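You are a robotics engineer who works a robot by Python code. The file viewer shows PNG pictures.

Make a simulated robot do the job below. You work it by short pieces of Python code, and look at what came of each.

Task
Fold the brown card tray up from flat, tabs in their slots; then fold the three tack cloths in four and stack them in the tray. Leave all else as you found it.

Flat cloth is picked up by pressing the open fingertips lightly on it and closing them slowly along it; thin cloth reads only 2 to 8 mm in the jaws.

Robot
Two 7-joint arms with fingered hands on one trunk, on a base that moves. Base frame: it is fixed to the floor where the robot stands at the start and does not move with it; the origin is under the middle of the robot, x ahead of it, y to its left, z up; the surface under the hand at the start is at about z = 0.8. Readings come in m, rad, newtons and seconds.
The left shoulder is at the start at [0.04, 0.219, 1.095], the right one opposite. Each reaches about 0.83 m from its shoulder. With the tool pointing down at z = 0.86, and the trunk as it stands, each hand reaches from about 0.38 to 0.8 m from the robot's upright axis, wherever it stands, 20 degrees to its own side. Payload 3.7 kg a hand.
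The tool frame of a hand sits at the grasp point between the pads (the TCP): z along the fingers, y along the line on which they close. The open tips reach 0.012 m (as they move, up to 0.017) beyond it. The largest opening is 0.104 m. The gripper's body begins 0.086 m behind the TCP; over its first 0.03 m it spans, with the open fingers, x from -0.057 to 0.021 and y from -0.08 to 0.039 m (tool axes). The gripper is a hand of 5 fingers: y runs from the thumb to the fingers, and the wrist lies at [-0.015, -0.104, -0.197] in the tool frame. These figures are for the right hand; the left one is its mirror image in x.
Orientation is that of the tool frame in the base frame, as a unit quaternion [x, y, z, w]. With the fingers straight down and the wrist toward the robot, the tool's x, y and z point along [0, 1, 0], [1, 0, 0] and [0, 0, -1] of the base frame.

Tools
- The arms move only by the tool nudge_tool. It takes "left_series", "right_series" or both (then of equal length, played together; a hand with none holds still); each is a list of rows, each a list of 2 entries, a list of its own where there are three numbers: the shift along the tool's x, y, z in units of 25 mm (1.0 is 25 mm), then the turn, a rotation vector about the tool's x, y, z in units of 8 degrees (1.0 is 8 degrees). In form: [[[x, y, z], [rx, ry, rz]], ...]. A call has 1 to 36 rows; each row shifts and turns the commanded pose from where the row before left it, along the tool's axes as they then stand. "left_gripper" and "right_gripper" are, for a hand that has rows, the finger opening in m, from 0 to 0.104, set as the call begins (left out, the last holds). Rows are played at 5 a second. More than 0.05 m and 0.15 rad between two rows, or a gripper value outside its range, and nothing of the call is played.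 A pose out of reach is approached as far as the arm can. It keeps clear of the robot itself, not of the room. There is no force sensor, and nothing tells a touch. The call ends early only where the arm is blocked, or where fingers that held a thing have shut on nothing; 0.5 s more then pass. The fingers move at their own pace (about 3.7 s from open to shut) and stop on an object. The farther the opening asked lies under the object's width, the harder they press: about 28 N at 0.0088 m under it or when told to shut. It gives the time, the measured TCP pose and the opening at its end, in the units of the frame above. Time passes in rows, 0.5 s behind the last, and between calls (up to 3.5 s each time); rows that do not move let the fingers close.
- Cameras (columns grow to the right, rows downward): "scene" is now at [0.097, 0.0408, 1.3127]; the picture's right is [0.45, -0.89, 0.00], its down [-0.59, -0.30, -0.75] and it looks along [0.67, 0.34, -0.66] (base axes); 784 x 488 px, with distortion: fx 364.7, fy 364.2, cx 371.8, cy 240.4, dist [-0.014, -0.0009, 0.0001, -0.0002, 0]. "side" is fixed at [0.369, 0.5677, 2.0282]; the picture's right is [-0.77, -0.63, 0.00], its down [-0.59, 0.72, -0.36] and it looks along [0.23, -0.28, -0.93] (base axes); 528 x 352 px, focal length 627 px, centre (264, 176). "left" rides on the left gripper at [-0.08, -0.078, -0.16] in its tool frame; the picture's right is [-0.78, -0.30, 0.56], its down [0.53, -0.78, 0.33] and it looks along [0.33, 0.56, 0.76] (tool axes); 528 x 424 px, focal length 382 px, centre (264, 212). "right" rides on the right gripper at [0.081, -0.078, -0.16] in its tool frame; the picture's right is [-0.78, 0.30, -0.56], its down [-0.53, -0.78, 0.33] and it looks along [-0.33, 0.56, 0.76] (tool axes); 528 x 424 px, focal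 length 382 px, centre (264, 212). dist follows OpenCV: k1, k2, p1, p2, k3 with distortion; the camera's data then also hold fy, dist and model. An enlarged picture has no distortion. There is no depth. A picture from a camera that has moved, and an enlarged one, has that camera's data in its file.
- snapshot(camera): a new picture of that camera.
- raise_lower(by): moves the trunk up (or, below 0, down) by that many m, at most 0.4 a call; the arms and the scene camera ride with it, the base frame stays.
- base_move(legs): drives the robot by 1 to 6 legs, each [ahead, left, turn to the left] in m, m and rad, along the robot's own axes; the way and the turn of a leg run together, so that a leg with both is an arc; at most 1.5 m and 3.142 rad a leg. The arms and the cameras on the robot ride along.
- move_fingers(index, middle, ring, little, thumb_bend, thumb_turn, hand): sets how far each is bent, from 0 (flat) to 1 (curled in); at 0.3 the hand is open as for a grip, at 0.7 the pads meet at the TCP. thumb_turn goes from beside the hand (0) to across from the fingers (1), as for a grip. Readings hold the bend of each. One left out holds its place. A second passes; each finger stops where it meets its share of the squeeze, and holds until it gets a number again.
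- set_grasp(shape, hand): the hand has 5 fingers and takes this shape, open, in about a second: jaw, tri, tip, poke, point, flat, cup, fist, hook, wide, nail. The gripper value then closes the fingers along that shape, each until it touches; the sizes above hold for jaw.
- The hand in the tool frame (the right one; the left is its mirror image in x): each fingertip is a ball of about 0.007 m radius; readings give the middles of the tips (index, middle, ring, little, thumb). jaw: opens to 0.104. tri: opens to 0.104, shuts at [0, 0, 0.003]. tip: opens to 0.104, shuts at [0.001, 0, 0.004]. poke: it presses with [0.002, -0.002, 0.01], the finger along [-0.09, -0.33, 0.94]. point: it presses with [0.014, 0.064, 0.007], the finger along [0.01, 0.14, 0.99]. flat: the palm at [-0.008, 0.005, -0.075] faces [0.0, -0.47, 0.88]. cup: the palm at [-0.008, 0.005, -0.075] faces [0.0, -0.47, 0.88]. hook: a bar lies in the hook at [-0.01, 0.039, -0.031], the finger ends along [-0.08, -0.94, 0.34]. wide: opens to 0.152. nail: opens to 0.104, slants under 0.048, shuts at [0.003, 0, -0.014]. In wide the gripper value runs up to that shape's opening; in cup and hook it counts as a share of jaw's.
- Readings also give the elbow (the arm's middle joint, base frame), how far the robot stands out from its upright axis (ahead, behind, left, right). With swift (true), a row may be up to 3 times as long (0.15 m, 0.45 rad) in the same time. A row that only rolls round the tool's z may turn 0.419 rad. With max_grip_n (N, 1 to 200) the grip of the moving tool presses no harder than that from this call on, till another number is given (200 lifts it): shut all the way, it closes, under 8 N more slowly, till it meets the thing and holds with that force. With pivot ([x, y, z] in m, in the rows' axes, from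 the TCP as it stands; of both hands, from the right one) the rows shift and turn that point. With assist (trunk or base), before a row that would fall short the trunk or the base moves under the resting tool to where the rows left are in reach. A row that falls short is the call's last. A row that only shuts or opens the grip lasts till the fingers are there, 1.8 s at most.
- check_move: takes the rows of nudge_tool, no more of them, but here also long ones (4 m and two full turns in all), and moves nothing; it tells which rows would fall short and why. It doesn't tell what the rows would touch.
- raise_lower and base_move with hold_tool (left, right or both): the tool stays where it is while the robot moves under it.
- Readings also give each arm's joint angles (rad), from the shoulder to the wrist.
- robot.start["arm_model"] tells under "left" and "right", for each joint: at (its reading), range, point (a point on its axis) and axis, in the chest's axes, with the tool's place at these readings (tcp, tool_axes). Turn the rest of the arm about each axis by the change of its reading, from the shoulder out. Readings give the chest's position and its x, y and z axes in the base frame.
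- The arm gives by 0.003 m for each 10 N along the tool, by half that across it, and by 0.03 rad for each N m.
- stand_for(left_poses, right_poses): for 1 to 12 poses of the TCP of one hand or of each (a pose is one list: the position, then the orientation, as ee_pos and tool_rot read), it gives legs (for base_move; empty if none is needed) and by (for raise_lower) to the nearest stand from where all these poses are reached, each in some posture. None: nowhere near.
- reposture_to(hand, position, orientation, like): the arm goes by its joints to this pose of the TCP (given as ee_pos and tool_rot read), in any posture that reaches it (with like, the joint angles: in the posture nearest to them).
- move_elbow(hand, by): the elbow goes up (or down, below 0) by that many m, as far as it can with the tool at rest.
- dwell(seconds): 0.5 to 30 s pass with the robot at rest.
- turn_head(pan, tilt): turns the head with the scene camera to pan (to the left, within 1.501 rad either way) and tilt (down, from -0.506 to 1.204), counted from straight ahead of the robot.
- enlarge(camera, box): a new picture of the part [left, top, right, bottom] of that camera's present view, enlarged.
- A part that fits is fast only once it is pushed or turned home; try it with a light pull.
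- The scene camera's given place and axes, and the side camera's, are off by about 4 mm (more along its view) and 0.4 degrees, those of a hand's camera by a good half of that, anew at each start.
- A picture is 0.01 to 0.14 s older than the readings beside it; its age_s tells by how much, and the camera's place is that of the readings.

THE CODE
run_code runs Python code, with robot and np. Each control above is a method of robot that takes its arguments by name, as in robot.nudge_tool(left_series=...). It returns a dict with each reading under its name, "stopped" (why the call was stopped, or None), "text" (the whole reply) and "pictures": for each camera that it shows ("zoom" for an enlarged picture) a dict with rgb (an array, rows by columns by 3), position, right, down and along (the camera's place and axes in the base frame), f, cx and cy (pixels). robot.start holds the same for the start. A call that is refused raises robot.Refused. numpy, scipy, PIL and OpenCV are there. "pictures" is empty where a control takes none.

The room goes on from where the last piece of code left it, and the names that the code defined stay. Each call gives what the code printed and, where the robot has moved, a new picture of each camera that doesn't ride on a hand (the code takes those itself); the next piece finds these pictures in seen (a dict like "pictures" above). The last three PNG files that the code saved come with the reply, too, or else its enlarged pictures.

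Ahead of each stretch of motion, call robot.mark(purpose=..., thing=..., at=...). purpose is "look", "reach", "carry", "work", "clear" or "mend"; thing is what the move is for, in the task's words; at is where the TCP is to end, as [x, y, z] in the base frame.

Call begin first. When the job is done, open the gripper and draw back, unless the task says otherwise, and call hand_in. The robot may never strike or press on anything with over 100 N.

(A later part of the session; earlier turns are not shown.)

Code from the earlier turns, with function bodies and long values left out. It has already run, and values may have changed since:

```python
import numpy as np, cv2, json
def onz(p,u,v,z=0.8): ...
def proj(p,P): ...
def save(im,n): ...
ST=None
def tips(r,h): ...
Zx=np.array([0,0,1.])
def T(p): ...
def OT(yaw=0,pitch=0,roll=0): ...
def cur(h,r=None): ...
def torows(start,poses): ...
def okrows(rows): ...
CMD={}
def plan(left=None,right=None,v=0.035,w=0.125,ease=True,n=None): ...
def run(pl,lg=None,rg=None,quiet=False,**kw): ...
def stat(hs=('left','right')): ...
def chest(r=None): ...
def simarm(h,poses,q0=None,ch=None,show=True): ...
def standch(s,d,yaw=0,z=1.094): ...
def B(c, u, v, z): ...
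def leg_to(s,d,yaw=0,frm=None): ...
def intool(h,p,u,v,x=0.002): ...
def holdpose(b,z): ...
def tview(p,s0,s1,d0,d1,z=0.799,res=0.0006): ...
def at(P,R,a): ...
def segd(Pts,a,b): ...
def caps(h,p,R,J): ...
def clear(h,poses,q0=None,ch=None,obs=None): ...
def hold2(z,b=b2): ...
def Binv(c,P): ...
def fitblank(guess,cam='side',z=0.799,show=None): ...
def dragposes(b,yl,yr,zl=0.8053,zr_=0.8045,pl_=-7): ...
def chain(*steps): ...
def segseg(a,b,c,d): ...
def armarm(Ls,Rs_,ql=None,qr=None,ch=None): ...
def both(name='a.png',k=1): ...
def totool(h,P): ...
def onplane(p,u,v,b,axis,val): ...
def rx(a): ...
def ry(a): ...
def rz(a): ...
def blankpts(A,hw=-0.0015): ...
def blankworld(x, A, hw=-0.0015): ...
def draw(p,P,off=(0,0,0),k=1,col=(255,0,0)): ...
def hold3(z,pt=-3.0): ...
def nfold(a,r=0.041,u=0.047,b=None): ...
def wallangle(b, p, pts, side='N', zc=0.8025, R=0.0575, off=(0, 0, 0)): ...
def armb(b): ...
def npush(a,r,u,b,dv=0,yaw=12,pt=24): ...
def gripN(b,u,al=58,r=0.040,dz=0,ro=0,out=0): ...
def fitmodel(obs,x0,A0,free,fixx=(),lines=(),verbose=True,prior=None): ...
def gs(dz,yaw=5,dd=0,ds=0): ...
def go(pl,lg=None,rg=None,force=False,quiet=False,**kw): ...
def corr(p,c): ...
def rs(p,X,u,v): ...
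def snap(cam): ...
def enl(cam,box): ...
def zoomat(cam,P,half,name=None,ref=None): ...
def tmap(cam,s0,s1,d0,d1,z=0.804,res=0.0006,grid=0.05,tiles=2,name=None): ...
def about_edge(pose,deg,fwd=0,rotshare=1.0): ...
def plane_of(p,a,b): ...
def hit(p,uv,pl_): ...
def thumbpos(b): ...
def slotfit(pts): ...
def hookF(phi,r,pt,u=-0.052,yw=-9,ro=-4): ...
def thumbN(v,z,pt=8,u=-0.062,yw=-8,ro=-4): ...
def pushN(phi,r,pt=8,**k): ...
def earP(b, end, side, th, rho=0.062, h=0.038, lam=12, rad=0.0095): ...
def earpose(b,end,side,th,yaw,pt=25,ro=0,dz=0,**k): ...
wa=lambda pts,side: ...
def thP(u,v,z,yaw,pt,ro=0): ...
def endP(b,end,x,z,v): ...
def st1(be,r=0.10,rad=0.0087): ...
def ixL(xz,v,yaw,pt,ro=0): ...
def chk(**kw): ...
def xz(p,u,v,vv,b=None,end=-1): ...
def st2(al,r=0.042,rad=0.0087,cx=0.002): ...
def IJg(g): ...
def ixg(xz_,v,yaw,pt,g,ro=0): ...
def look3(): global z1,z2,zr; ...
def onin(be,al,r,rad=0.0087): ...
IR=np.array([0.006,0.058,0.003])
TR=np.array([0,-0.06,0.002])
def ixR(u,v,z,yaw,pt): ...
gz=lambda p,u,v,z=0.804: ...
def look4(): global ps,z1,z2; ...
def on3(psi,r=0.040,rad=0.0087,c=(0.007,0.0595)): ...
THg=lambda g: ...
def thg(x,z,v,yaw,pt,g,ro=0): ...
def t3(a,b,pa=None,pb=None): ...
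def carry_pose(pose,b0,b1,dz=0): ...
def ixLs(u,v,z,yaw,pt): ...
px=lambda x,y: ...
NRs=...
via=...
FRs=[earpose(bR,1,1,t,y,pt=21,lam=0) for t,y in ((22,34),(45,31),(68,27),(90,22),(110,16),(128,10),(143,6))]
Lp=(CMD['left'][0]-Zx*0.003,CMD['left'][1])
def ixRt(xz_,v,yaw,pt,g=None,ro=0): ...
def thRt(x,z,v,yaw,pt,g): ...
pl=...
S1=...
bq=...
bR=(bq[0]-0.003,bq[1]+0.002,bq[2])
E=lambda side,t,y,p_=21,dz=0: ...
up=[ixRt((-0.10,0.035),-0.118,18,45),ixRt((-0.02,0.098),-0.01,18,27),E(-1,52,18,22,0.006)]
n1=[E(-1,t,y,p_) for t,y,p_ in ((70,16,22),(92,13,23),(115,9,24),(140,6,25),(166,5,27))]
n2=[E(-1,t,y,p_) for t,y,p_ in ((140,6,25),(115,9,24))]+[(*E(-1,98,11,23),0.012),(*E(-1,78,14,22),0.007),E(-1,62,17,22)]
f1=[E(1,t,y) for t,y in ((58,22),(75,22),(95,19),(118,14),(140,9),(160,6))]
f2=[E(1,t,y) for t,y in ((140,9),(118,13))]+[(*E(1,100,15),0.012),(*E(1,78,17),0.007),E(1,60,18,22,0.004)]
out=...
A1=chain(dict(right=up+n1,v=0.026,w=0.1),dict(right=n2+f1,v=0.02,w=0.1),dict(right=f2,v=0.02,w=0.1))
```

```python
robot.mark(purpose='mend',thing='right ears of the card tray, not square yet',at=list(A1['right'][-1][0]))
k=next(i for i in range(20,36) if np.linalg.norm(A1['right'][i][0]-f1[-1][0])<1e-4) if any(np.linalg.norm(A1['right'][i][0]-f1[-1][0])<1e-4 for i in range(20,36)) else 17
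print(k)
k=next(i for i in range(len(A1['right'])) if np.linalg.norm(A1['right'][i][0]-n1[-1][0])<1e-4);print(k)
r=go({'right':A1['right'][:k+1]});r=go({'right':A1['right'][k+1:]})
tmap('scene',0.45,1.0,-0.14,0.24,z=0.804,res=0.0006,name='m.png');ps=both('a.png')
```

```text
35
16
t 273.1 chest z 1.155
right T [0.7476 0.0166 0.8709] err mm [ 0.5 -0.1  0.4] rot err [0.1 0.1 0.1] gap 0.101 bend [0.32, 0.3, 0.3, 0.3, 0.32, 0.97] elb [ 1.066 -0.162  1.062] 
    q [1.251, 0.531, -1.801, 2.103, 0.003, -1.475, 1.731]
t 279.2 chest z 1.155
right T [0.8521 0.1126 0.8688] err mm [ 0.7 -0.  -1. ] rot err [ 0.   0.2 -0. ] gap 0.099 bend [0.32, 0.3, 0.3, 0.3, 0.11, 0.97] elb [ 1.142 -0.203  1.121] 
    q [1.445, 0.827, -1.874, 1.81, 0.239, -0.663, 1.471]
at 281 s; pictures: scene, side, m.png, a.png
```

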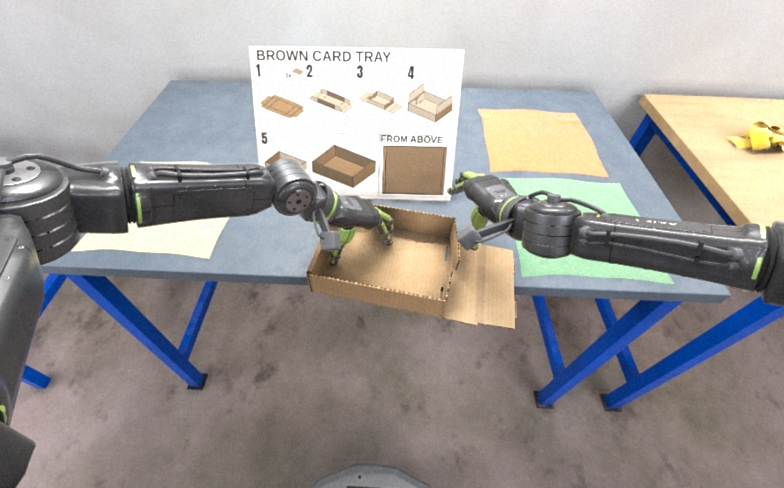

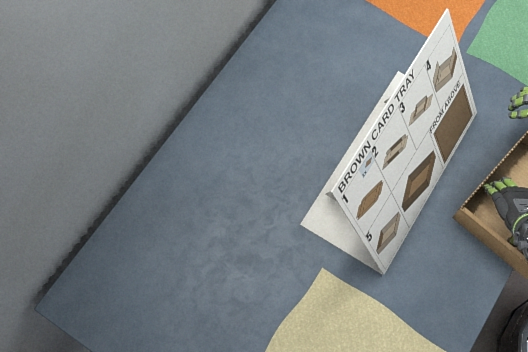

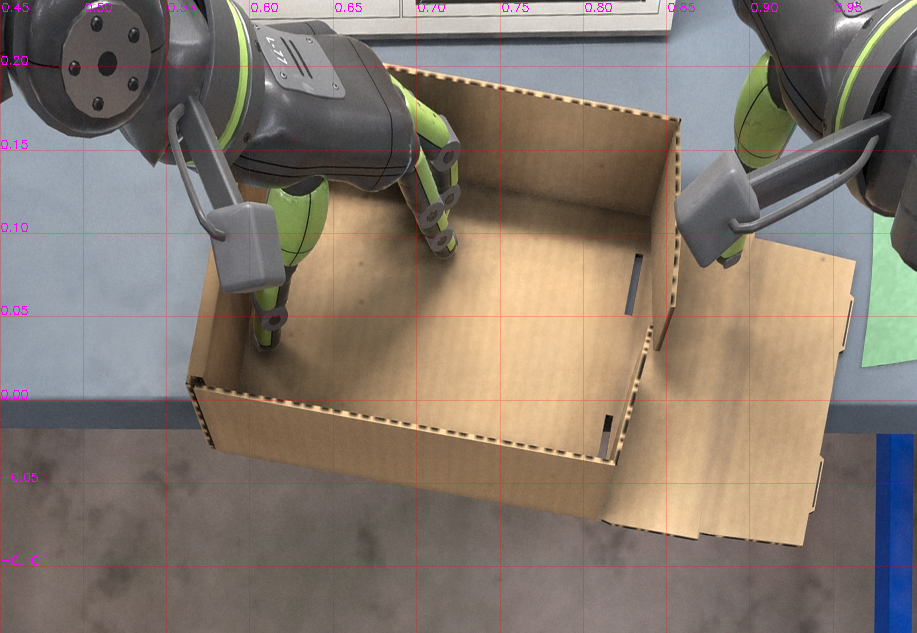

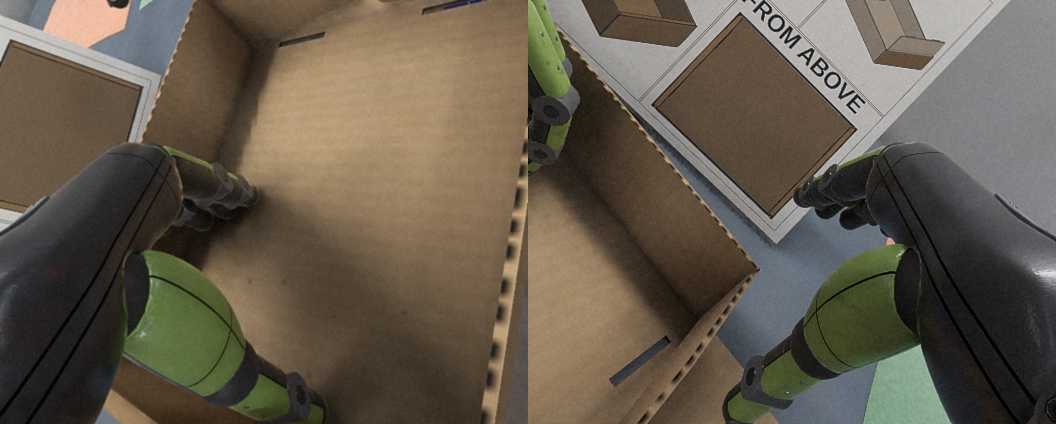

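```python
S1=[(*ixRt((-0.10,-0.029),-0.070,18,50),0.014)]+[(*ixRt(st1(be),v,y,pt),vv) for be,v,y,pt,vv in ((6,-0.069,18,50,0.012),(28,-0.066,20,47,0.014),(50,-0.056,24,40,0.016),(70,-0.040,32,31,0.016),(88,-0.024,46,22,0.016))]
out=[ixRt((-0.05,0.090),0.02,18,29),ixRt((-0.085,0.072),-0.065,18,39),ixRt((-0.10,0.02),-0.116,18,47),(*ixRt((-0.10,-0.028),-0.100,18,50),0.025)]
Lp=(CMD['left'][0]-Zx*0.002,CMD['left'][1])
pl=chain(dict(right=out,left=[Lp],v=0.04),dict(right=S1,w=0.09));print(len(pl['right']))
for p_,R_ in pl['right']: print(np.round(Binv(bR,p_+R_@TR),3),np.round(Binv(bR,p_+R_@IR),3),T(p_+R_@TR).round(3))
res=simarm('right',pl['right']);armarm(pl['left'],pl['right'])
```

```text
28
[0.162 0.034 0.845] [0.105 0.127 0.889] [0.874 0.048 0.845]
[0.183 0.003 0.843] [0.126 0.095 0.891] [0.889 0.014 0.843]
[ 0.204 -0.031  0.84 ] [0.148 0.06  0.892] [ 0.903 -0.023  0.84 ]
[ 0.222 -0.065  0.836] [0.167 0.023 0.892] [ 0.914 -0.061  0.836]
[ 0.237 -0.1    0.826] [ 0.184 -0.016  0.889] [ 0.923 -0.098  0.826]
[ 0.25  -0.134  0.807] [ 0.2   -0.054  0.878] [ 0.93  -0.134  0.807]
[ 0.258 -0.164  0.78 ] [ 0.21  -0.089  0.858] [ 0.932 -0.164  0.78 ]
[ 0.262 -0.184  0.742] [ 0.218 -0.115  0.826] [ 0.933 -0.185  0.742]
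[ 0.262 -0.182  0.714] [ 0.219 -0.116  0.801] [ 0.933 -0.183  0.714]
[ 0.261 -0.172  0.691] [ 0.219 -0.107  0.781] [ 0.933 -0.173  0.691]
[ 0.26  -0.164  0.684] [ 0.218 -0.1    0.774] [ 0.934 -0.165  0.684]
[ 0.26  -0.158  0.684] [ 0.218 -0.093  0.774] [ 0.935 -0.159  0.684]
[ 0.26  -0.141  0.683] [ 0.218 -0.077  0.773] [ 0.938 -0.143  0.683]
[ 0.26  -0.134  0.683] [ 0.218 -0.07   0.773] [ 0.94  -0.136  0.683]
[ 0.26  -0.134  0.693] [ 0.219 -0.069  0.783] [ 0.94  -0.135  0.693]
[ 0.261 -0.134  0.709] [ 0.219 -0.069  0.798] [ 0.94  -0.135  0.709]
[ 0.261 -0.133  0.723] [ 0.218 -0.068  0.812] [ 0.94  -0.135  0.723]
[ 0.26  -0.133  0.738] [ 0.215 -0.067  0.825] [ 0.939 -0.135  0.738]
[ 0.258 -0.133  0.753] [ 0.211 -0.066  0.839] [ 0.937 -0.134  0.753]
[ 0.255 -0.132  0.769] [ 0.205 -0.064  0.852] [ 0.935 -0.133  0.769]
[ 0.25  -0.13   0.786] [ 0.196 -0.06   0.865] [ 0.93  -0.13   0.786]
[ 0.245 -0.126  0.802] [ 0.186 -0.055  0.876] [ 0.926 -0.125  0.802]
[ 0.239 -0.12   0.818] [ 0.174 -0.048  0.886] [ 0.922 -0.118  0.818]
[ 0.234 -0.112  0.832] [ 0.162 -0.041  0.893] [ 0.918 -0.109  0.832]
[ 0.231 -0.102  0.842] [ 0.151 -0.035  0.897] [ 0.917 -0.099  0.842]
[ 0.228 -0.093  0.851] [ 0.141 -0.03   0.901] [ 0.916 -0.089  0.851]
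[ 0.226 -0.083  0.857] [ 0.133 -0.026  0.902] [ 0.915 -0.079  0.857]
[ 0.225 -0.08   0.858] [ 0.13  -0.024  0.902] [ 0.915 -0.076  0.858]
right 0 err 0.0000 q [ 1.43  0.86 -1.86  1.86  0.19 -0.69  1.49] elb [ 1.15 -0.21  1.12] wr [ 0.93 -0.06  1.01] reach 0.396
right 6 err 0.0000 q [ 0.75  1.31 -1.95  2.29 -1.22 -1.06  2.14] elb [ 1.23 -0.37  1.08] wr [ 1.   -0.32  0.9 ] reach 0.289
right 13 err 0.0001 q [ 0.62  1.05 -1.97  1.82 -1.45 -1.25  2.45] elb [ 1.19 -0.33  1.01] wr [ 1.01 -0.3   0.78] reach 0.407
right 20 err 0.0000 q [ 0.86  1.31 -1.92  2.23 -1.19 -0.89  2.2 ] elb [ 1.23 -0.36  1.08] wr [ 1.01 -0.28  0.9 ] reach 0.305
right 27 err 0.0000 q [ 1.73  1.21 -2.25  2.16  0.21 -0.18  1.19] elb [ 1.22 -0.3   1.16] wr [ 1.01 -0.15  1.03] reach 0.323
arm-arm [(('fing', 'fing'), (0.118, 0)), (('palm', 'fing'), (0.134, 0)), (('fing', 'palm'), (0.141, 0)), (('cam', 'cam'), (0.141, 0))]
at 281 s; pictures: none, as the robot has not moved
```

```python
robot.mark(purpose='work',thing='right end wall of the card tray',at=list(S1[-1][0]))
r=go(pl)
def xR(): print((np.array([Binv(bR,x) for x in tips(ST,'right')])*[-1,1,1]+[0.1183,0,-0.802]).round(4))
xR();z1=zoomat('scene',B(bq,0.05,0,0.86),100,'z1.png');ps=both('a.png')
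```

```text
t 287.5 chest z 1.1547
left T [0.6624 0.0587 0.8122] err mm [ 2.6  3.7 10.2] rot err [-1.3 -1.8  0.1] gap 0.1006 bend [0.31, 0.3, 0.3, 0.3, 0.32, 0.97] elb [ 0.341 -0.147  1.113] 
    q [1.44, 0.527, -1.861, 1.499, 1.501, -0.545, -0.056]
right T [ 0.8762 -0.0377  0.8829] err mm [ 0.3 -0.3  0.2] rot err [ 0.2  0.  -0.1] gap 0.0966 bend [0.31, 0.3, 0.3, 0.3, 0.09, 0.97] elb [ 1.214 -0.303  1.166] 
    q [1.758, 1.211, -2.281, 2.162, 0.157, -0.175, 1.246]
[[-0.0124 -0.0237  0.1014]
 [-0.0206 -0.0096  0.1   ]
 [-0.0311  0.0039  0.1032]
 [-0.0475  0.012   0.1192]
 [-0.1069 -0.0791  0.0579]]
at 288 s; pictures: scene, side, z1.png, a.png
```

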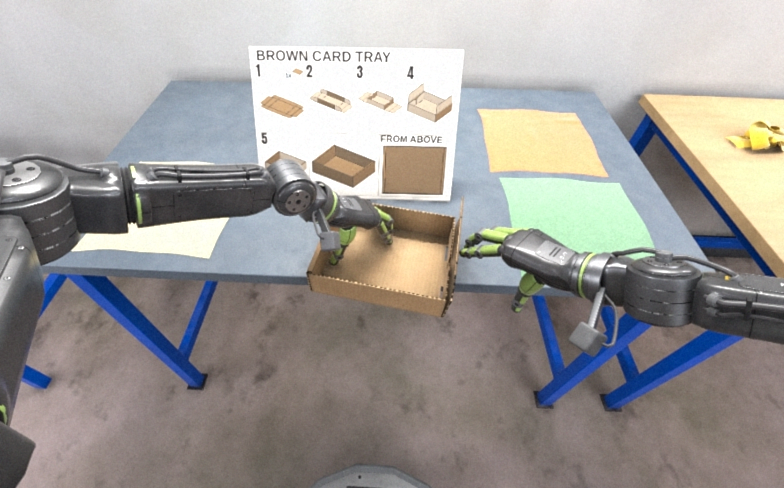

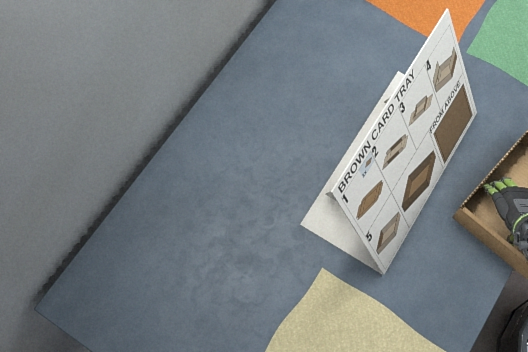

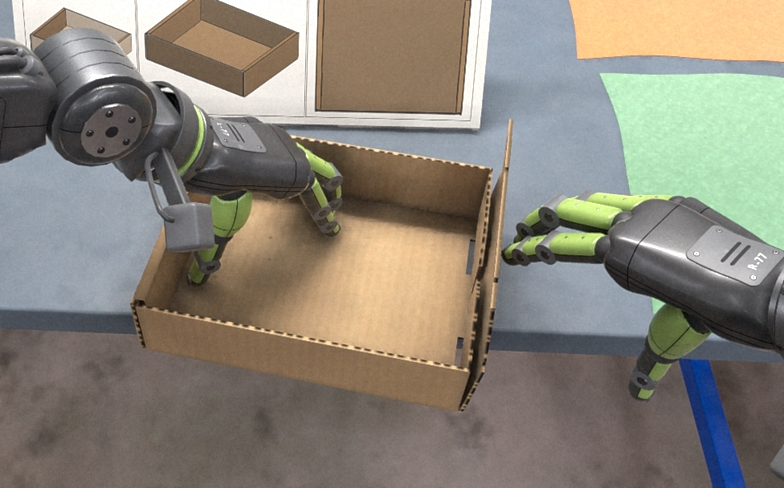

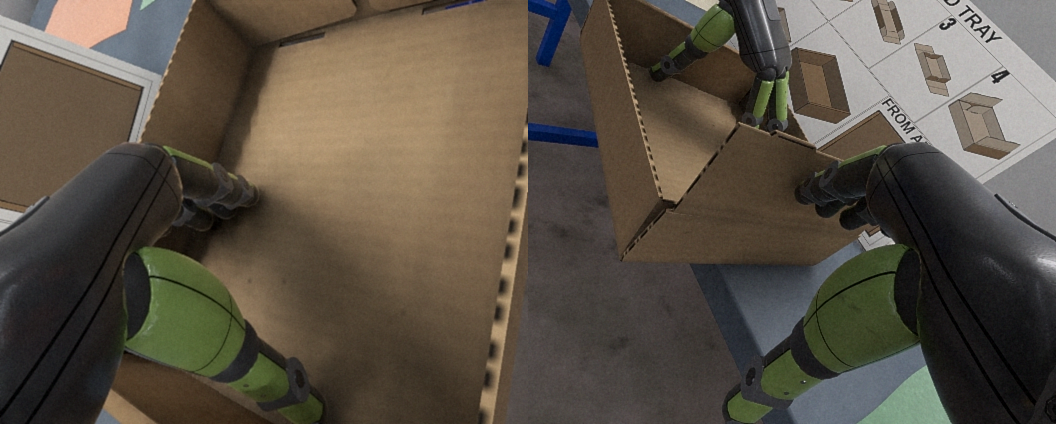

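```python
rows=[];n=16
for i in range(1,n+1):
    f=i/n;f2=f*f*(3-2*f)*0.3+f*0.7
    al=-2+(99+2)*f2;g=max(0.040,0.103-0.0056*i)
    x_,z_=onin(91,al,0.0475)
    rows.append(ixRt((x_,z_),-0.022+0.006*f,46+22*min(1,1.5*f),22-15*f,g))
pl={'right':rows};print(okrows(torows(CMD['right'],rows)));armarm([CMD['left']],rows);simarm('right',rows)
nxt=[ixRt(on3(42,r=0.042,c=(0.008,0.0595)),-0.016,69,0,0.040),thRt(-0.0098,0.0275,-0.011,69,-21,0.028),thRt(-0.0095,0.025,-0.011,69,-21,0.0135)]
print(chk(right=rows+nxt));armarm([CMD['left']],nxt,qr=simarm('right',rows,show=False)[-1][0])
```

```text
True
arm-arm [(('fing', 'fing'), (0.034, 15)), (('palm', 'fing'), (0.043, 15)), (('fing', 'palm'), (0.085, 15)), (('palm', 'palm'), (0.087, 15))]
right 0 err 0.0000 q [ 1.87  1.14 -2.37  2.14  0.23 -0.14  1.23] elb [ 1.21 -0.29  1.18] wr [ 1.   -0.13  1.04] reach 0.329
right 3 err 0.0000 q [ 2.    0.97 -2.49  2.05  0.31 -0.02  1.24] elb [ 1.18 -0.25  1.22] wr [ 0.99 -0.1   1.05] reach 0.352
right 7 err 0.0012 q [ 2.03  0.76 -2.55  1.91  0.32  0.13  1.3 ] elb [ 1.13 -0.21  1.25] wr [ 0.97 -0.06  1.06] reach 0.386
right 11 err 0.0004 q [ 1.99  0.61 -2.55  1.79  0.21  0.21  1.43] elb [ 1.1  -0.18  1.25] wr [ 0.94 -0.03  1.05] reach 0.413
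right 15 err 0.0014 q [ 1.97  0.55 -2.55  1.76  0.04  0.2   1.62] elb [ 1.08 -0.17  1.25] wr [ 0.92 -0.02  1.05] reach 0.421
every row is in reach
arm-arm [(('fing', 'fing'), (0.019, 1)), (('palm', 'fing'), (0.033, 1)), (('fing', 'palm'), (0.035, 1)), (('palm', 'palm'), (0.045, 1))]
at 288 s; pictures: scene, side
```

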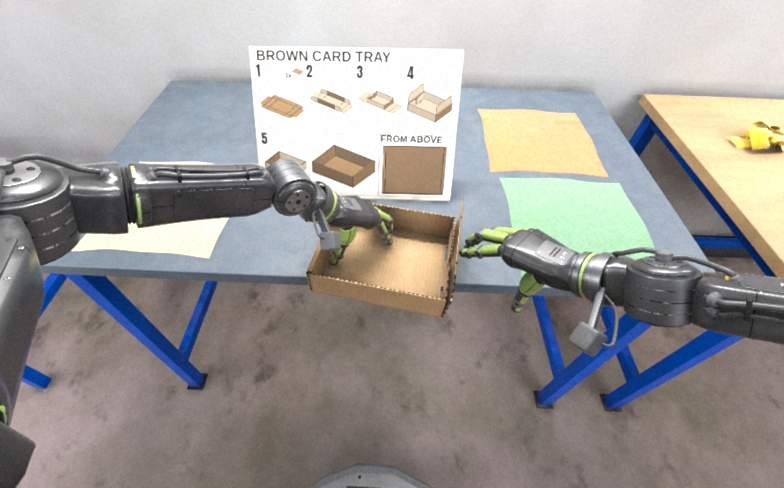

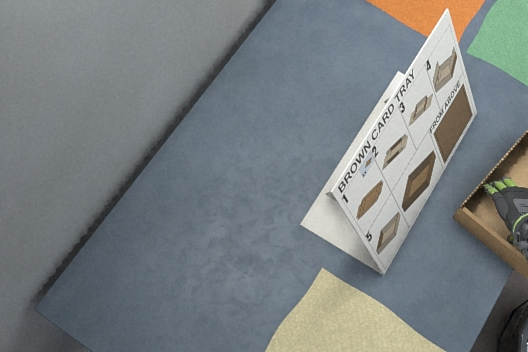

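```python
rows=[];n=16
for i in range(1,n+1):
    f=i/n;f2=f*f*(3-2*f)*0.3+f*0.7
    al=-2+(99+2)*f2;g=max(0.040,0.103-0.0056*i)
    x_,z_=onin(91,al,0.0475)
    rows.append(ixRt((x_,z_),-0.022+0.006*f,46+18*f,22-12*min(1,2.5*f)-4*f,g))
pl={'right':rows};simarm('right',rows)
robot.mark(purpose='work',thing='right inner wall of the card tray',at=list(rows[-1][0]))
r=go(pl,rg=0.040)
xR();z1=zoomat('scene',B(bq,0.09,0,0.85),70,'z1.png');ps=both('a.png')
```

```text
right 0 err 0.0001 q [ 1.91  1.12 -2.4   2.15  0.27 -0.17  1.23] elb [ 1.21 -0.28  1.19] wr [ 1.   -0.13  1.04] reach 0.326
right 3 err 0.0041 q [ 2.09  0.9  -2.55  2.09  0.54 -0.13  1.14] elb [ 1.17 -0.24  1.24] wr [ 0.97 -0.1   1.07] reach 0.341
right 7 err 0.0001 q [ 2.09  0.7  -2.55  1.98  1.35 -0.1   0.43] elb [ 1.12 -0.21  1.26] wr [ 0.94 -0.07  1.08] reach 0.369
right 11 err 0.0000 q [ 1.94  0.69 -2.39  1.88  1.75 -0.18 -0.06] elb [ 1.12 -0.19  1.23] wr [ 0.92 -0.05  1.06] reach 0.393
right 15 err 0.0000 q [ 1.79  0.72 -2.23  1.8   1.88 -0.3  -0.33] elb [ 1.12 -0.18  1.2 ] wr [ 0.92 -0.03  1.05] reach 0.412
t 291.6 chest z 1.1548
right T [0.8004 0.0086 0.8654] err mm [-0.  -0.4  1.6] rot err [ 0.2  0.2 -0. ] gap 0.0407 bend [0.55, 0.56, 0.54, 0.55, 0.54, 1.0] elb [ 1.127 -0.188  1.187] 
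    q [1.749, 0.752, -2.164, 1.803, 1.84, -0.344, -0.311]
[[ 0.0492 -0.017   0.0618]
 [ 0.0449 -0.0007  0.0627]
 [ 0.0413  0.0171  0.0649]
 [ 0.0382  0.03    0.0786]
 [-0.0064 -0.0255  0.058 ]]
at 292 s; pictures: scene, side, z1.png, a.png
```

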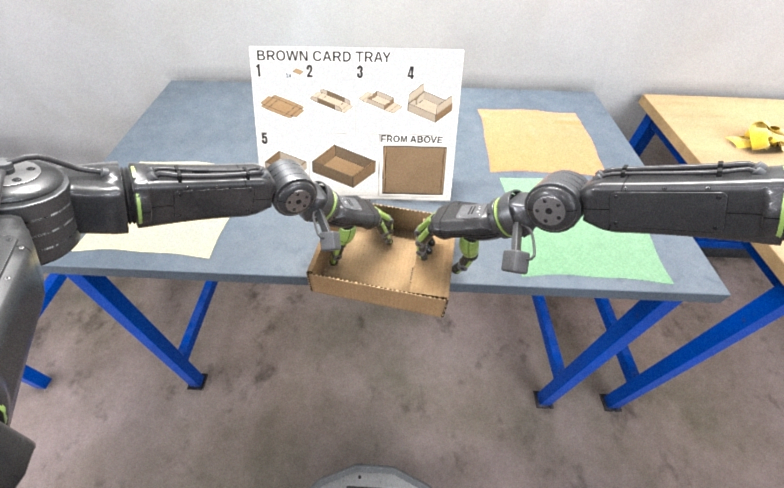

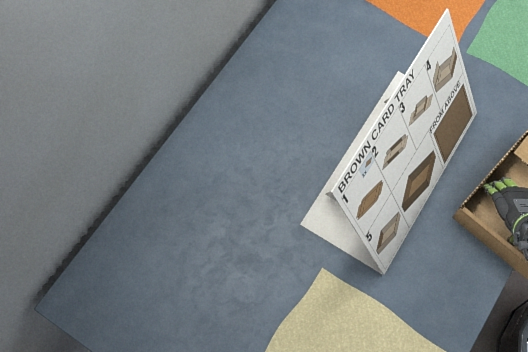

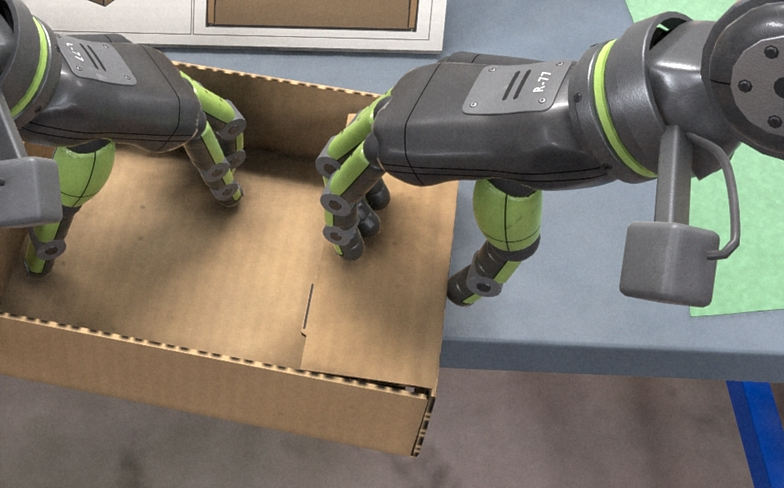

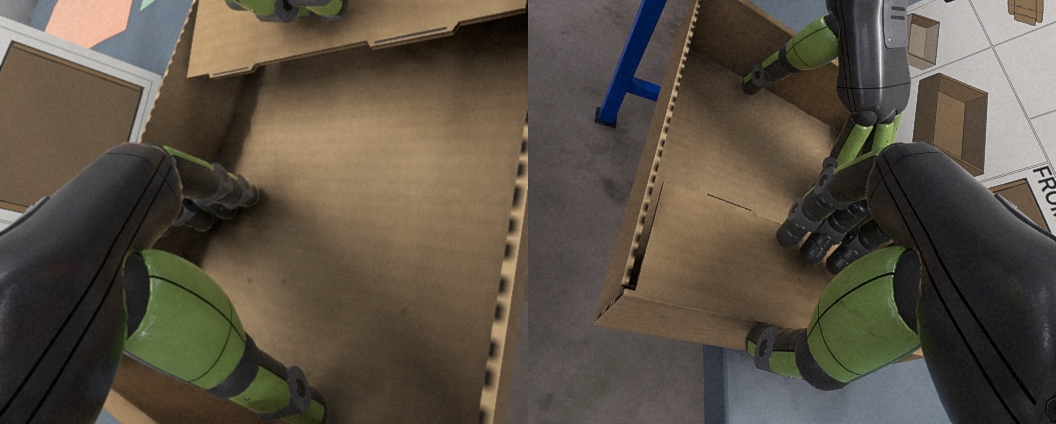

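```python
D=[ixRt(on3(26,r=0.042,c=(0.008,0.0595)),-0.016,66,-1,0.040),ixRt(on3(54,r=0.044,c=(0.008,0.0595)),-0.016,68,-14,0.040)]
pl=plan(right=D,v=0.006,w=0.06);print(len(pl['right']))
robot.mark(purpose='work',thing='right inner wall, tabs into their slots',at=list(D[-1][0]))
r=go(pl);xR()
err=np.linalg.norm(cur('right')[0]-CMD['right'][0]);print(err)
if err<0.008:
    rows=[thRt(-0.0090,z,-0.013,68.5,pt,g) for g,z,pt in ((0.0345,0.036,-18),(0.029,0.030,-21),(0.0235,0.027,-21),(0.019,0.0255,-21),(0.015,0.025,-21),(0.012,0.025,-21),(0.011,0.025,-21),(0.011,0.025,-21),(0.011,0.025,-21))]
    r=go({'right':rows},rg=0.0);xR()
z1=zoomat('scene',B(bq,0.09,0,0.85),60,'z1.png');ps=both('a.png')
zl=robot.enlarge(camera='left',box=[250,0,500,201])['pictures']['zoom'];save(np.clip(zl['rgb']*1.6,0,255).astype('uint8'),'zl.png')
```

```text
7
t 293.5 chest z 1.154
right T [0.805  0.011  0.8426] err mm [-2.2  0.9  1.2] rot err [ 0.5 -0.1  0.1] gap 0.0392 bend [0.55, 0.53, 0.54, 0.55, 0.55, 1.0] elb [ 1.071 -0.151  1.196] 
    q [1.758, 0.541, -2.157, 1.635, 1.834, -0.675, -0.258]
[[ 0.0431 -0.0162  0.03  ]
 [ 0.0422  0.0012  0.0294]
 [ 0.0387  0.0186  0.0326]
 [ 0.0411  0.0325  0.0453]
 [-0.0066 -0.0194  0.0429]]
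0.00268925283282004
t 295.9 chest z 1.1541
right T [0.8132 0.0144 0.8284] err mm [-5.2  1.6  3.4] rot err [ 1.1 -0.3  0.5] gap 0.0307 bend [0.6, 0.55, 0.56, 0.62, 0.6, 1.0] elb [ 1.052 -0.141  1.191] 
    q [1.737, 0.473, -2.171, 1.557, 1.84, -0.763, -0.271]
[[ 0.0279 -0.012   0.0157]
 [ 0.0318  0.0053  0.0132]
 [ 0.029   0.0222  0.0177]
 [ 0.0248  0.0359  0.0304]
 [-0.0099 -0.0133  0.0304]]
at 297 s; pictures: scene, side, z1.png, a.png, zl.png
```

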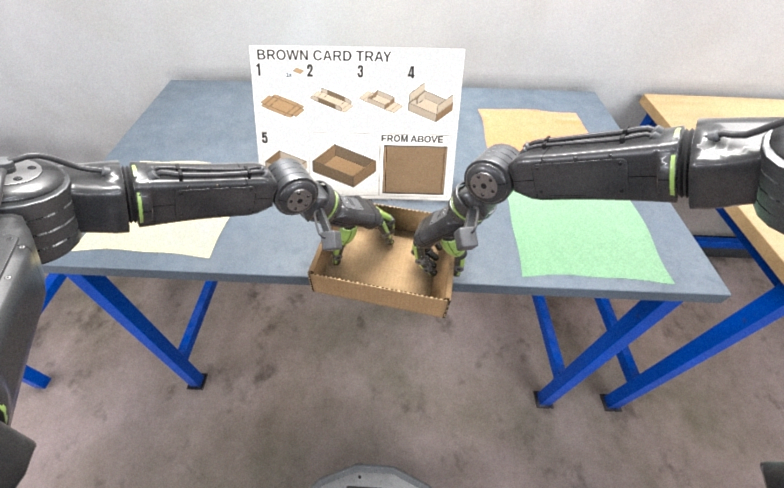

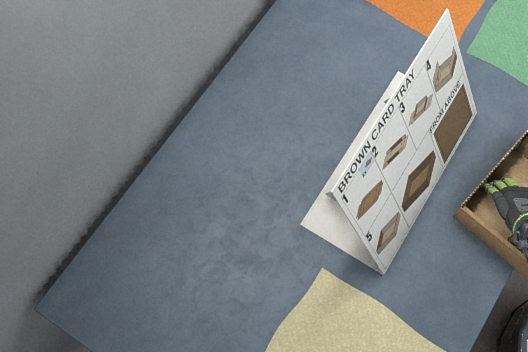

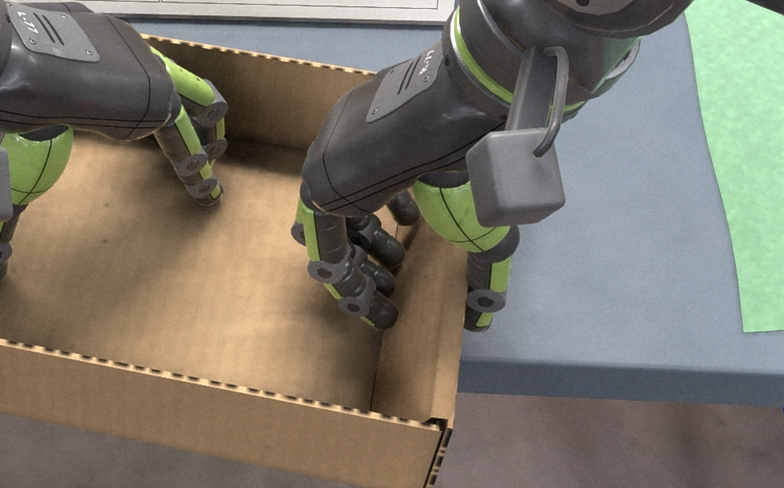

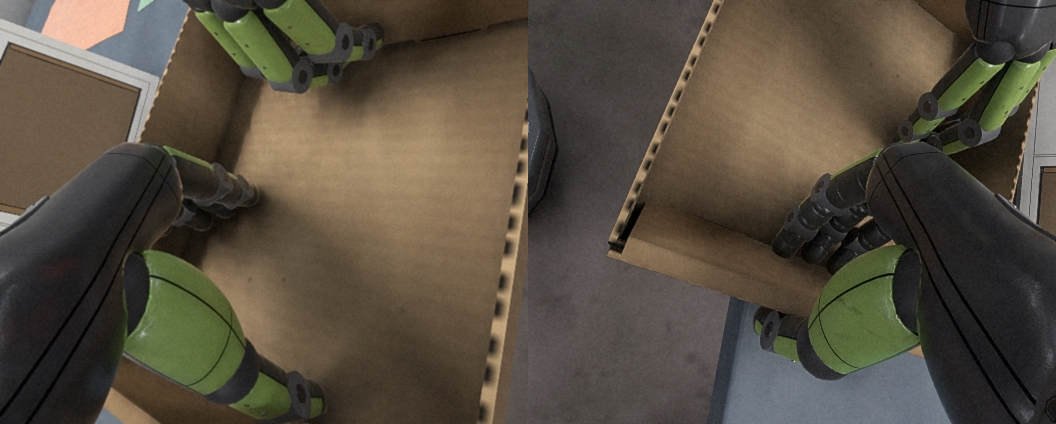

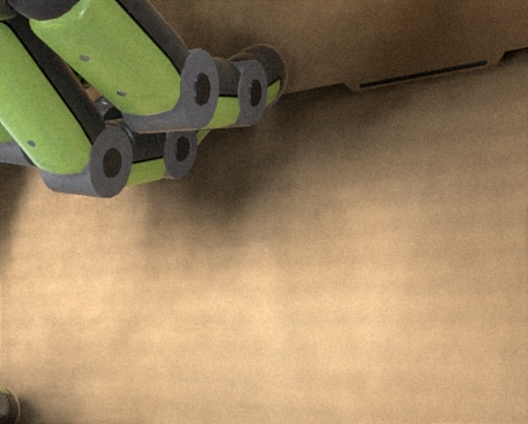

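```python
p1=thRt(-0.0075,0.0335,-0.013,68.5,-21,0.013)
pl=chain(dict(right=[p1],n=4),dict(wait=4))
r=go(pl);xR()
z1=zoomat('scene',B(bq,0.09,0,0.85),60,'z1.png')
zl=robot.enlarge(camera='left',box=[250,0,500,201])['pictures']['zoom'];save(np.clip(zl['rgb']*1.6,0,255).astype('uint8'),'zl.png')
```

```text
t 301.9 chest z 1.1539
right T [0.8169 0.0131 0.8322] err mm [ 0.8 -0.3 -0.9] rot err [0.2 0.1 0.2] gap 0.0161 bend [0.7, 0.66, 0.63, 0.66, 0.65, 1.0] elb [ 1.052 -0.141  1.194] 
    q [1.747, 0.473, -2.169, 1.562, 1.841, -0.787, -0.262]
[[ 0.0151 -0.0144  0.0242]
 [ 0.0175  0.0025  0.024 ]
 [ 0.0176  0.0201  0.025 ]
 [ 0.0158  0.035   0.0356]
 [-0.0035 -0.0135  0.0334]]
at 303 s; pictures: scene, side, z1.png, zl.png
```

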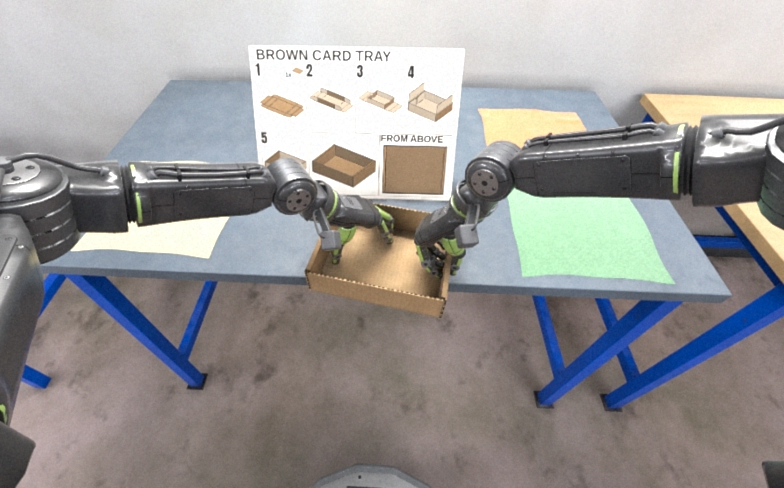

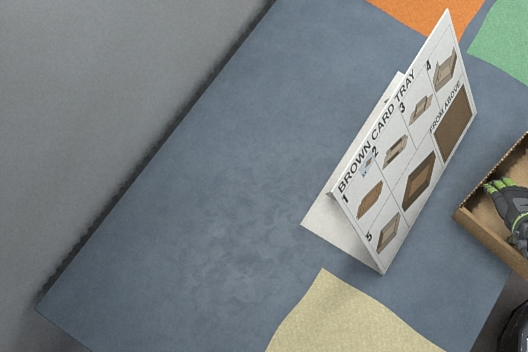

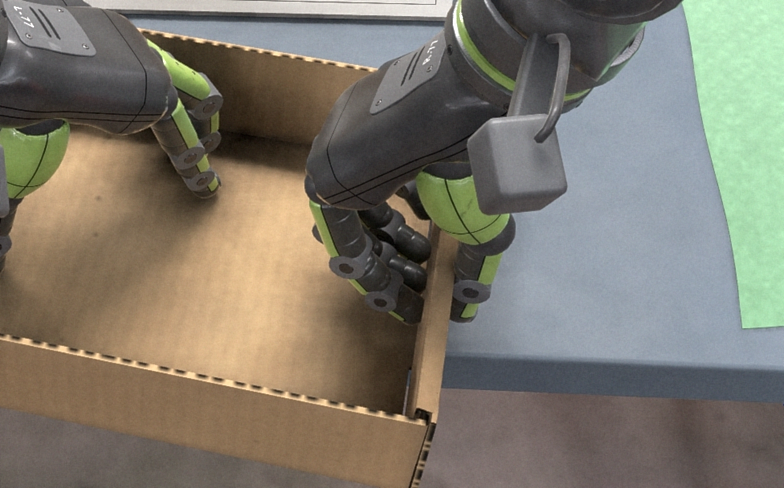

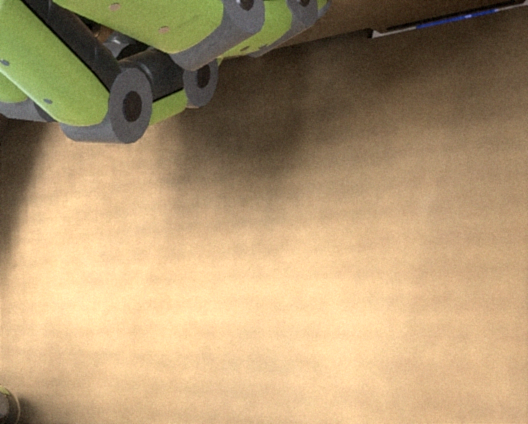

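```python
zl0=robot.enlarge(camera='left',box=[410,0,510,80])['pictures']['zoom'];save(np.clip(zl0['rgb']*2.2,0,255).astype('uint8'),'zl0.png')
p1=thRt(-0.0075,0.0255,-0.013,68.5,-25,0.013)
pl=chain(dict(right=[p1],n=4),dict(wait=1))
r=go(pl);xR()
z1=zoomat('scene',B(bq,0.11,-0.06,0.85),22,'z1.png')
zl=robot.enlarge(camera='left',box=[410,0,510,80])['pictures']['zoom'];save(np.clip(zl['rgb']*2.2,0,255).astype('uint8'),'zl.png')
```

```text
t 305.9 chest z 1.154
right T [0.8146 0.0137 0.831 ] err mm [-1.7  0.3  6.9] rot err [ 1.8 -0.2  0.2] gap 0.0137 bend [0.71, 0.69, 0.66, 0.68, 0.65, 1.0] elb [ 1.04  -0.136  1.193] 
    q [1.738, 0.433, -2.168, 1.518, 1.852, -0.831, -0.262]
[[ 0.0159 -0.0165  0.0248]
 [ 0.0172  0.0016  0.0237]
 [ 0.0165  0.0192  0.0243]
 [ 0.0163  0.0341  0.0353]
 [-0.0031 -0.0127  0.032 ]]
at 307 s; pictures: scene, side, zl0.png, z1.png, zl.png
```

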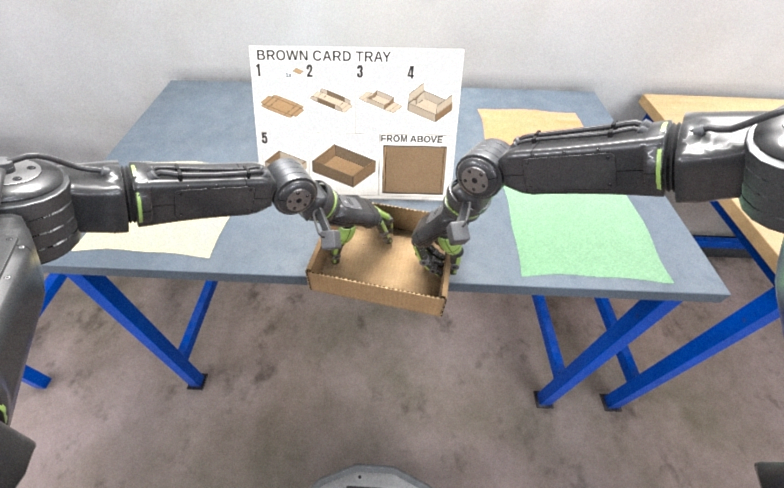

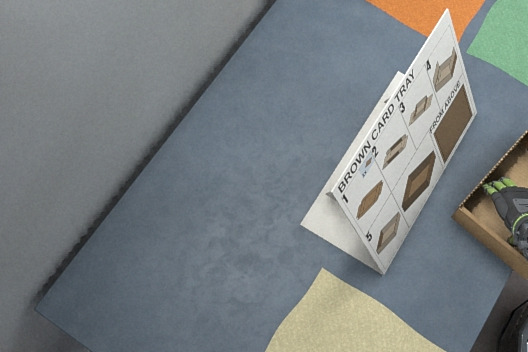

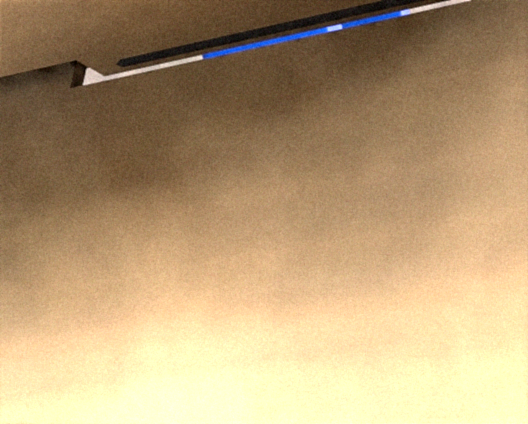

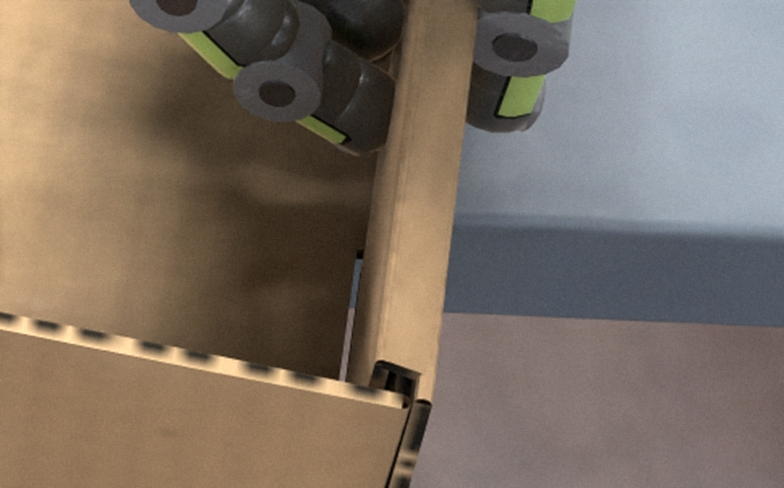

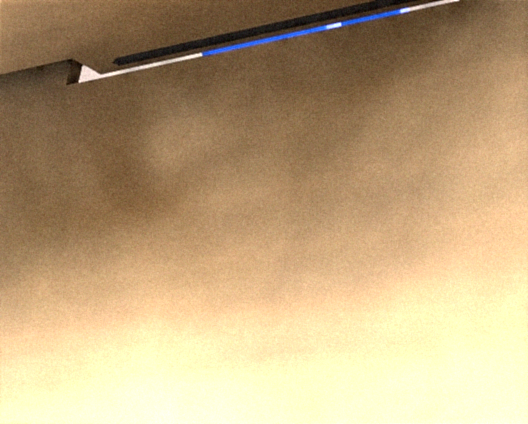

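```python
c=T(B(bR,-0.005,0,0.8));bR=(c[0],c[1],bR[2]);c=T(B(bq,-0.004,0.001,0.8));bq=(c[0],c[1],bq[2])
g=0.04
c1=thRt(-0.013,0.034,-0.013,68.5,-20,0.018)
w1=[thRt(-0.016,0.052,-0.010,68.5,-9,0.03),ixRt((0.024,0.077),0.0,68.5,3,g),(*ixRt((0.0045,0.079),0.008,68.5,8,g),0.012)]
pl=chain(dict(right=[c1],n=3),dict(right=w1,v=0.014,w=0.1));simarm('right',pl['right'])
robot.mark(purpose='work',thing='top of the right end wall',at=list(w1[-1][0]))
r=go(pl,rg=g);xR()
z1=zoomat('scene',B(bq,0.10,0,0.84),50,'z1.png')
zl=robot.enlarge(camera='left',box=[260,0,510,200])['pictures']['zoom'];save(np.clip(zl['rgb']*1.6,0,255).astype('uint8'),'zl.png')
pr=robot.snapshot(camera='right')['pictures']['right'];zr=robot.enlarge(camera='right',box=[108,150,328,327])['pictures']['zoom']
im=zr['rgb'].copy()
for xx in (-0.0015,0.0095):
    q=proj(zr,[endP(bR,1,xx,0.0595,-0.088),endP(bR,1,xx,0.0595,0.03)]).round().astype(int);cv2.line(im,tuple(q[0]),tuple(q[1]),(255,0,0),1)
save(im,'zr.png')
```

```text
right 0 err 0.0001 q [ 1.73  0.43 -2.17  1.51  1.84 -0.82 -0.25] elb [ 1.04 -0.14  1.19] wr [0.84 0.02 1.05] reach 0.471
right 2 err 0.0000 q [ 1.74  0.47 -2.16  1.55  1.84 -0.78 -0.26] elb [ 1.05 -0.14  1.19] wr [0.85 0.02 1.05] reach 0.465
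right 4 err 0.0000 q [ 1.73  0.56 -2.12  1.61  1.85 -0.7  -0.31] elb [ 1.08 -0.16  1.19] wr [0.87 0.01 1.06] reach 0.452
right 6 err 0.0000 q [ 1.7   0.74 -2.02  1.69  1.93 -0.61 -0.47] elb [ 1.12 -0.18  1.18] wr [ 0.92 -0.    1.08] reach 0.436
right 9 err 0.0000 q [ 1.59  0.88 -1.9   1.68  2.07 -0.58 -0.73] elb [ 1.16 -0.21  1.15] wr [ 0.97 -0.01  1.06] reach 0.436
t 309.9 chest z 1.1548
right T [0.8441 0.0267 0.8811] err mm [-0.3 -0.8 -0.1] rot err [ 0.   0.2 -0. ] gap 0.0414 bend [0.55, 0.55, 0.55, 0.55, 0.53, 1.0] elb [ 1.157 -0.215  1.154] 
    q [1.597, 0.894, -1.909, 1.696, 2.075, -0.574, -0.738]
[[ 0.0049  0.0063  0.079 ]
 [ 0.0011  0.0237  0.0799]
 [-0.0026  0.0394  0.083 ]
 [-0.0045  0.0544  0.0946]
 [-0.05    0.0022  0.0721]]
at 311 s; pictures: scene, side, z1.png, zl.png, zr.png
```

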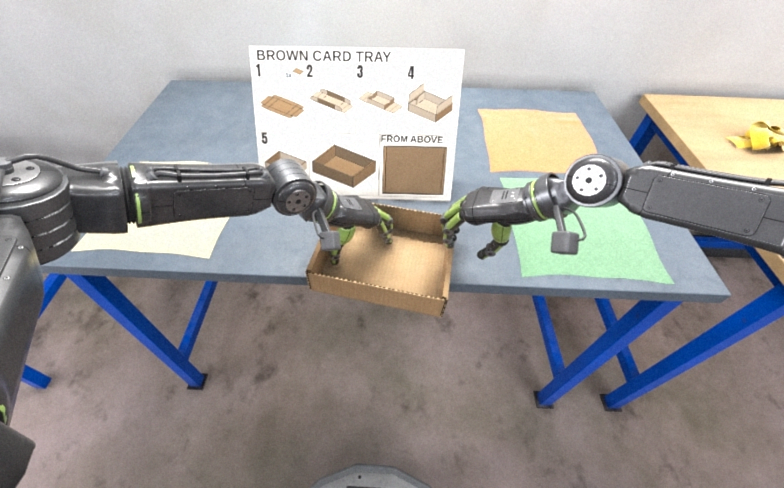

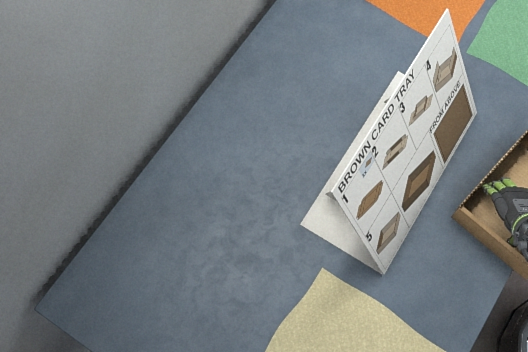

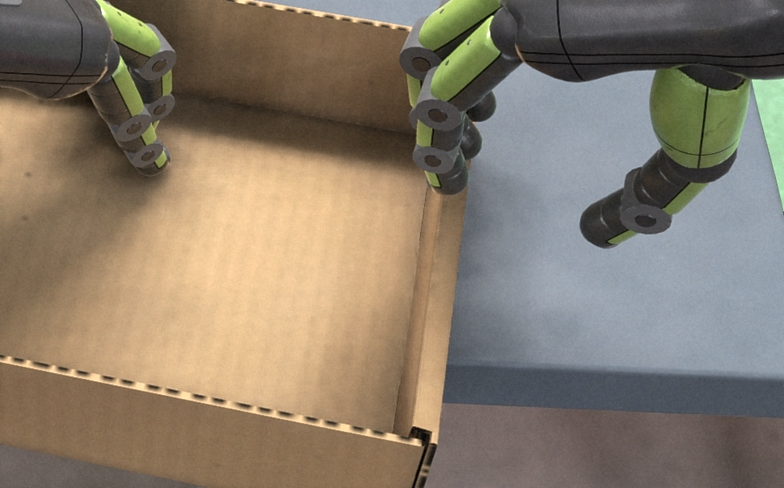

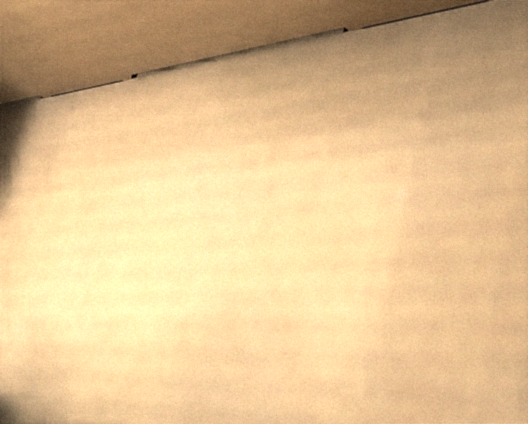

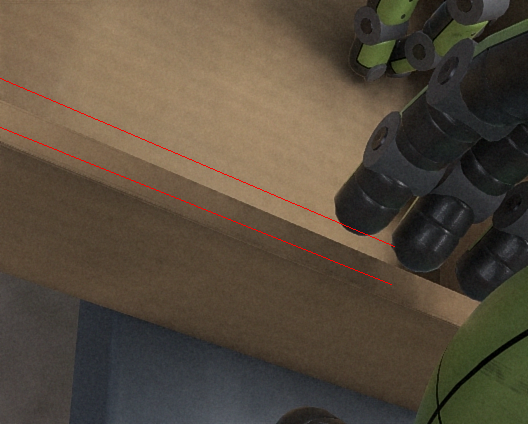

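```python
for uv in ((430,300),(455,300),(437,215),(463,215)): print(np.round(Binv(bR,onz(z1,*uv,0.8645))*[-1,1,1]+[0.1183,0,0],4))
print(np.round(Binv(bR,onz(z1,447,176,0.8825))*[-1,1,1]+[0.1183,0,0],4))
for uv in ((200,178),(200,222),(350,247),(350,284)): print(np.round(Binv(bR,onz(zr,*uv,0.863))*[-1,1,1]+[0.1183,0,0],4))
```

```text
[ 0.0005 -0.0399  0.8645]
[-0.008  -0.0379  0.8645]
[ 0.0017 -0.0015  0.8645]
[-0.0075  0.0007  0.8645]
[0.0014 0.0021 0.8825]
[ 0.0058 -0.0251  0.863 ]
[-0.005 -0.023  0.863]
[0.004  0.0168 0.863 ]
[-0.0058  0.0178  0.863 ]
at 311 s; pictures: none, as the robot has not moved
```

```python
pl=chain(dict(right=[(*ixRt((0.0015,0.070),0.008,76,9,g),0.007),(*ixRt((0.0008,0.0525),0.008,77,9,g),0.005)]),dict(wait=1))
r=go(pl);xR()
z1=zoomat('scene',B(bq,0.11,-0.06,0.85),22,'z1.png')
zl=robot.enlarge(camera='left',box=[260,0,510,200])['pictures']['zoom'];save(np.clip(zl['rgb']*1.6,0,255).astype('uint8'),'zl.png')
```

```text
t 315.0 chest z 1.1549
right T [0.8458 0.031  0.8691] err mm [-2.6  0.1 14.9] rot err [ 1.8 -0.8  0.3] gap 0.0409 bend [0.54, 0.56, 0.55, 0.55, 0.53, 1.0] elb [ 1.152 -0.212  1.125] 
    q [1.449, 0.873, -1.756, 1.564, 2.227, -0.709, -1.072]
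[[ 0.0047  0.0087  0.0693]
 [ 0.0012  0.0242  0.0685]
 [ 0.0009  0.0404  0.0727]
 [ 0.0008  0.0553  0.0845]
 [-0.051   0.0111  0.0587]]
at 316 s; pictures: scene, side, z1.png, zl.png
```

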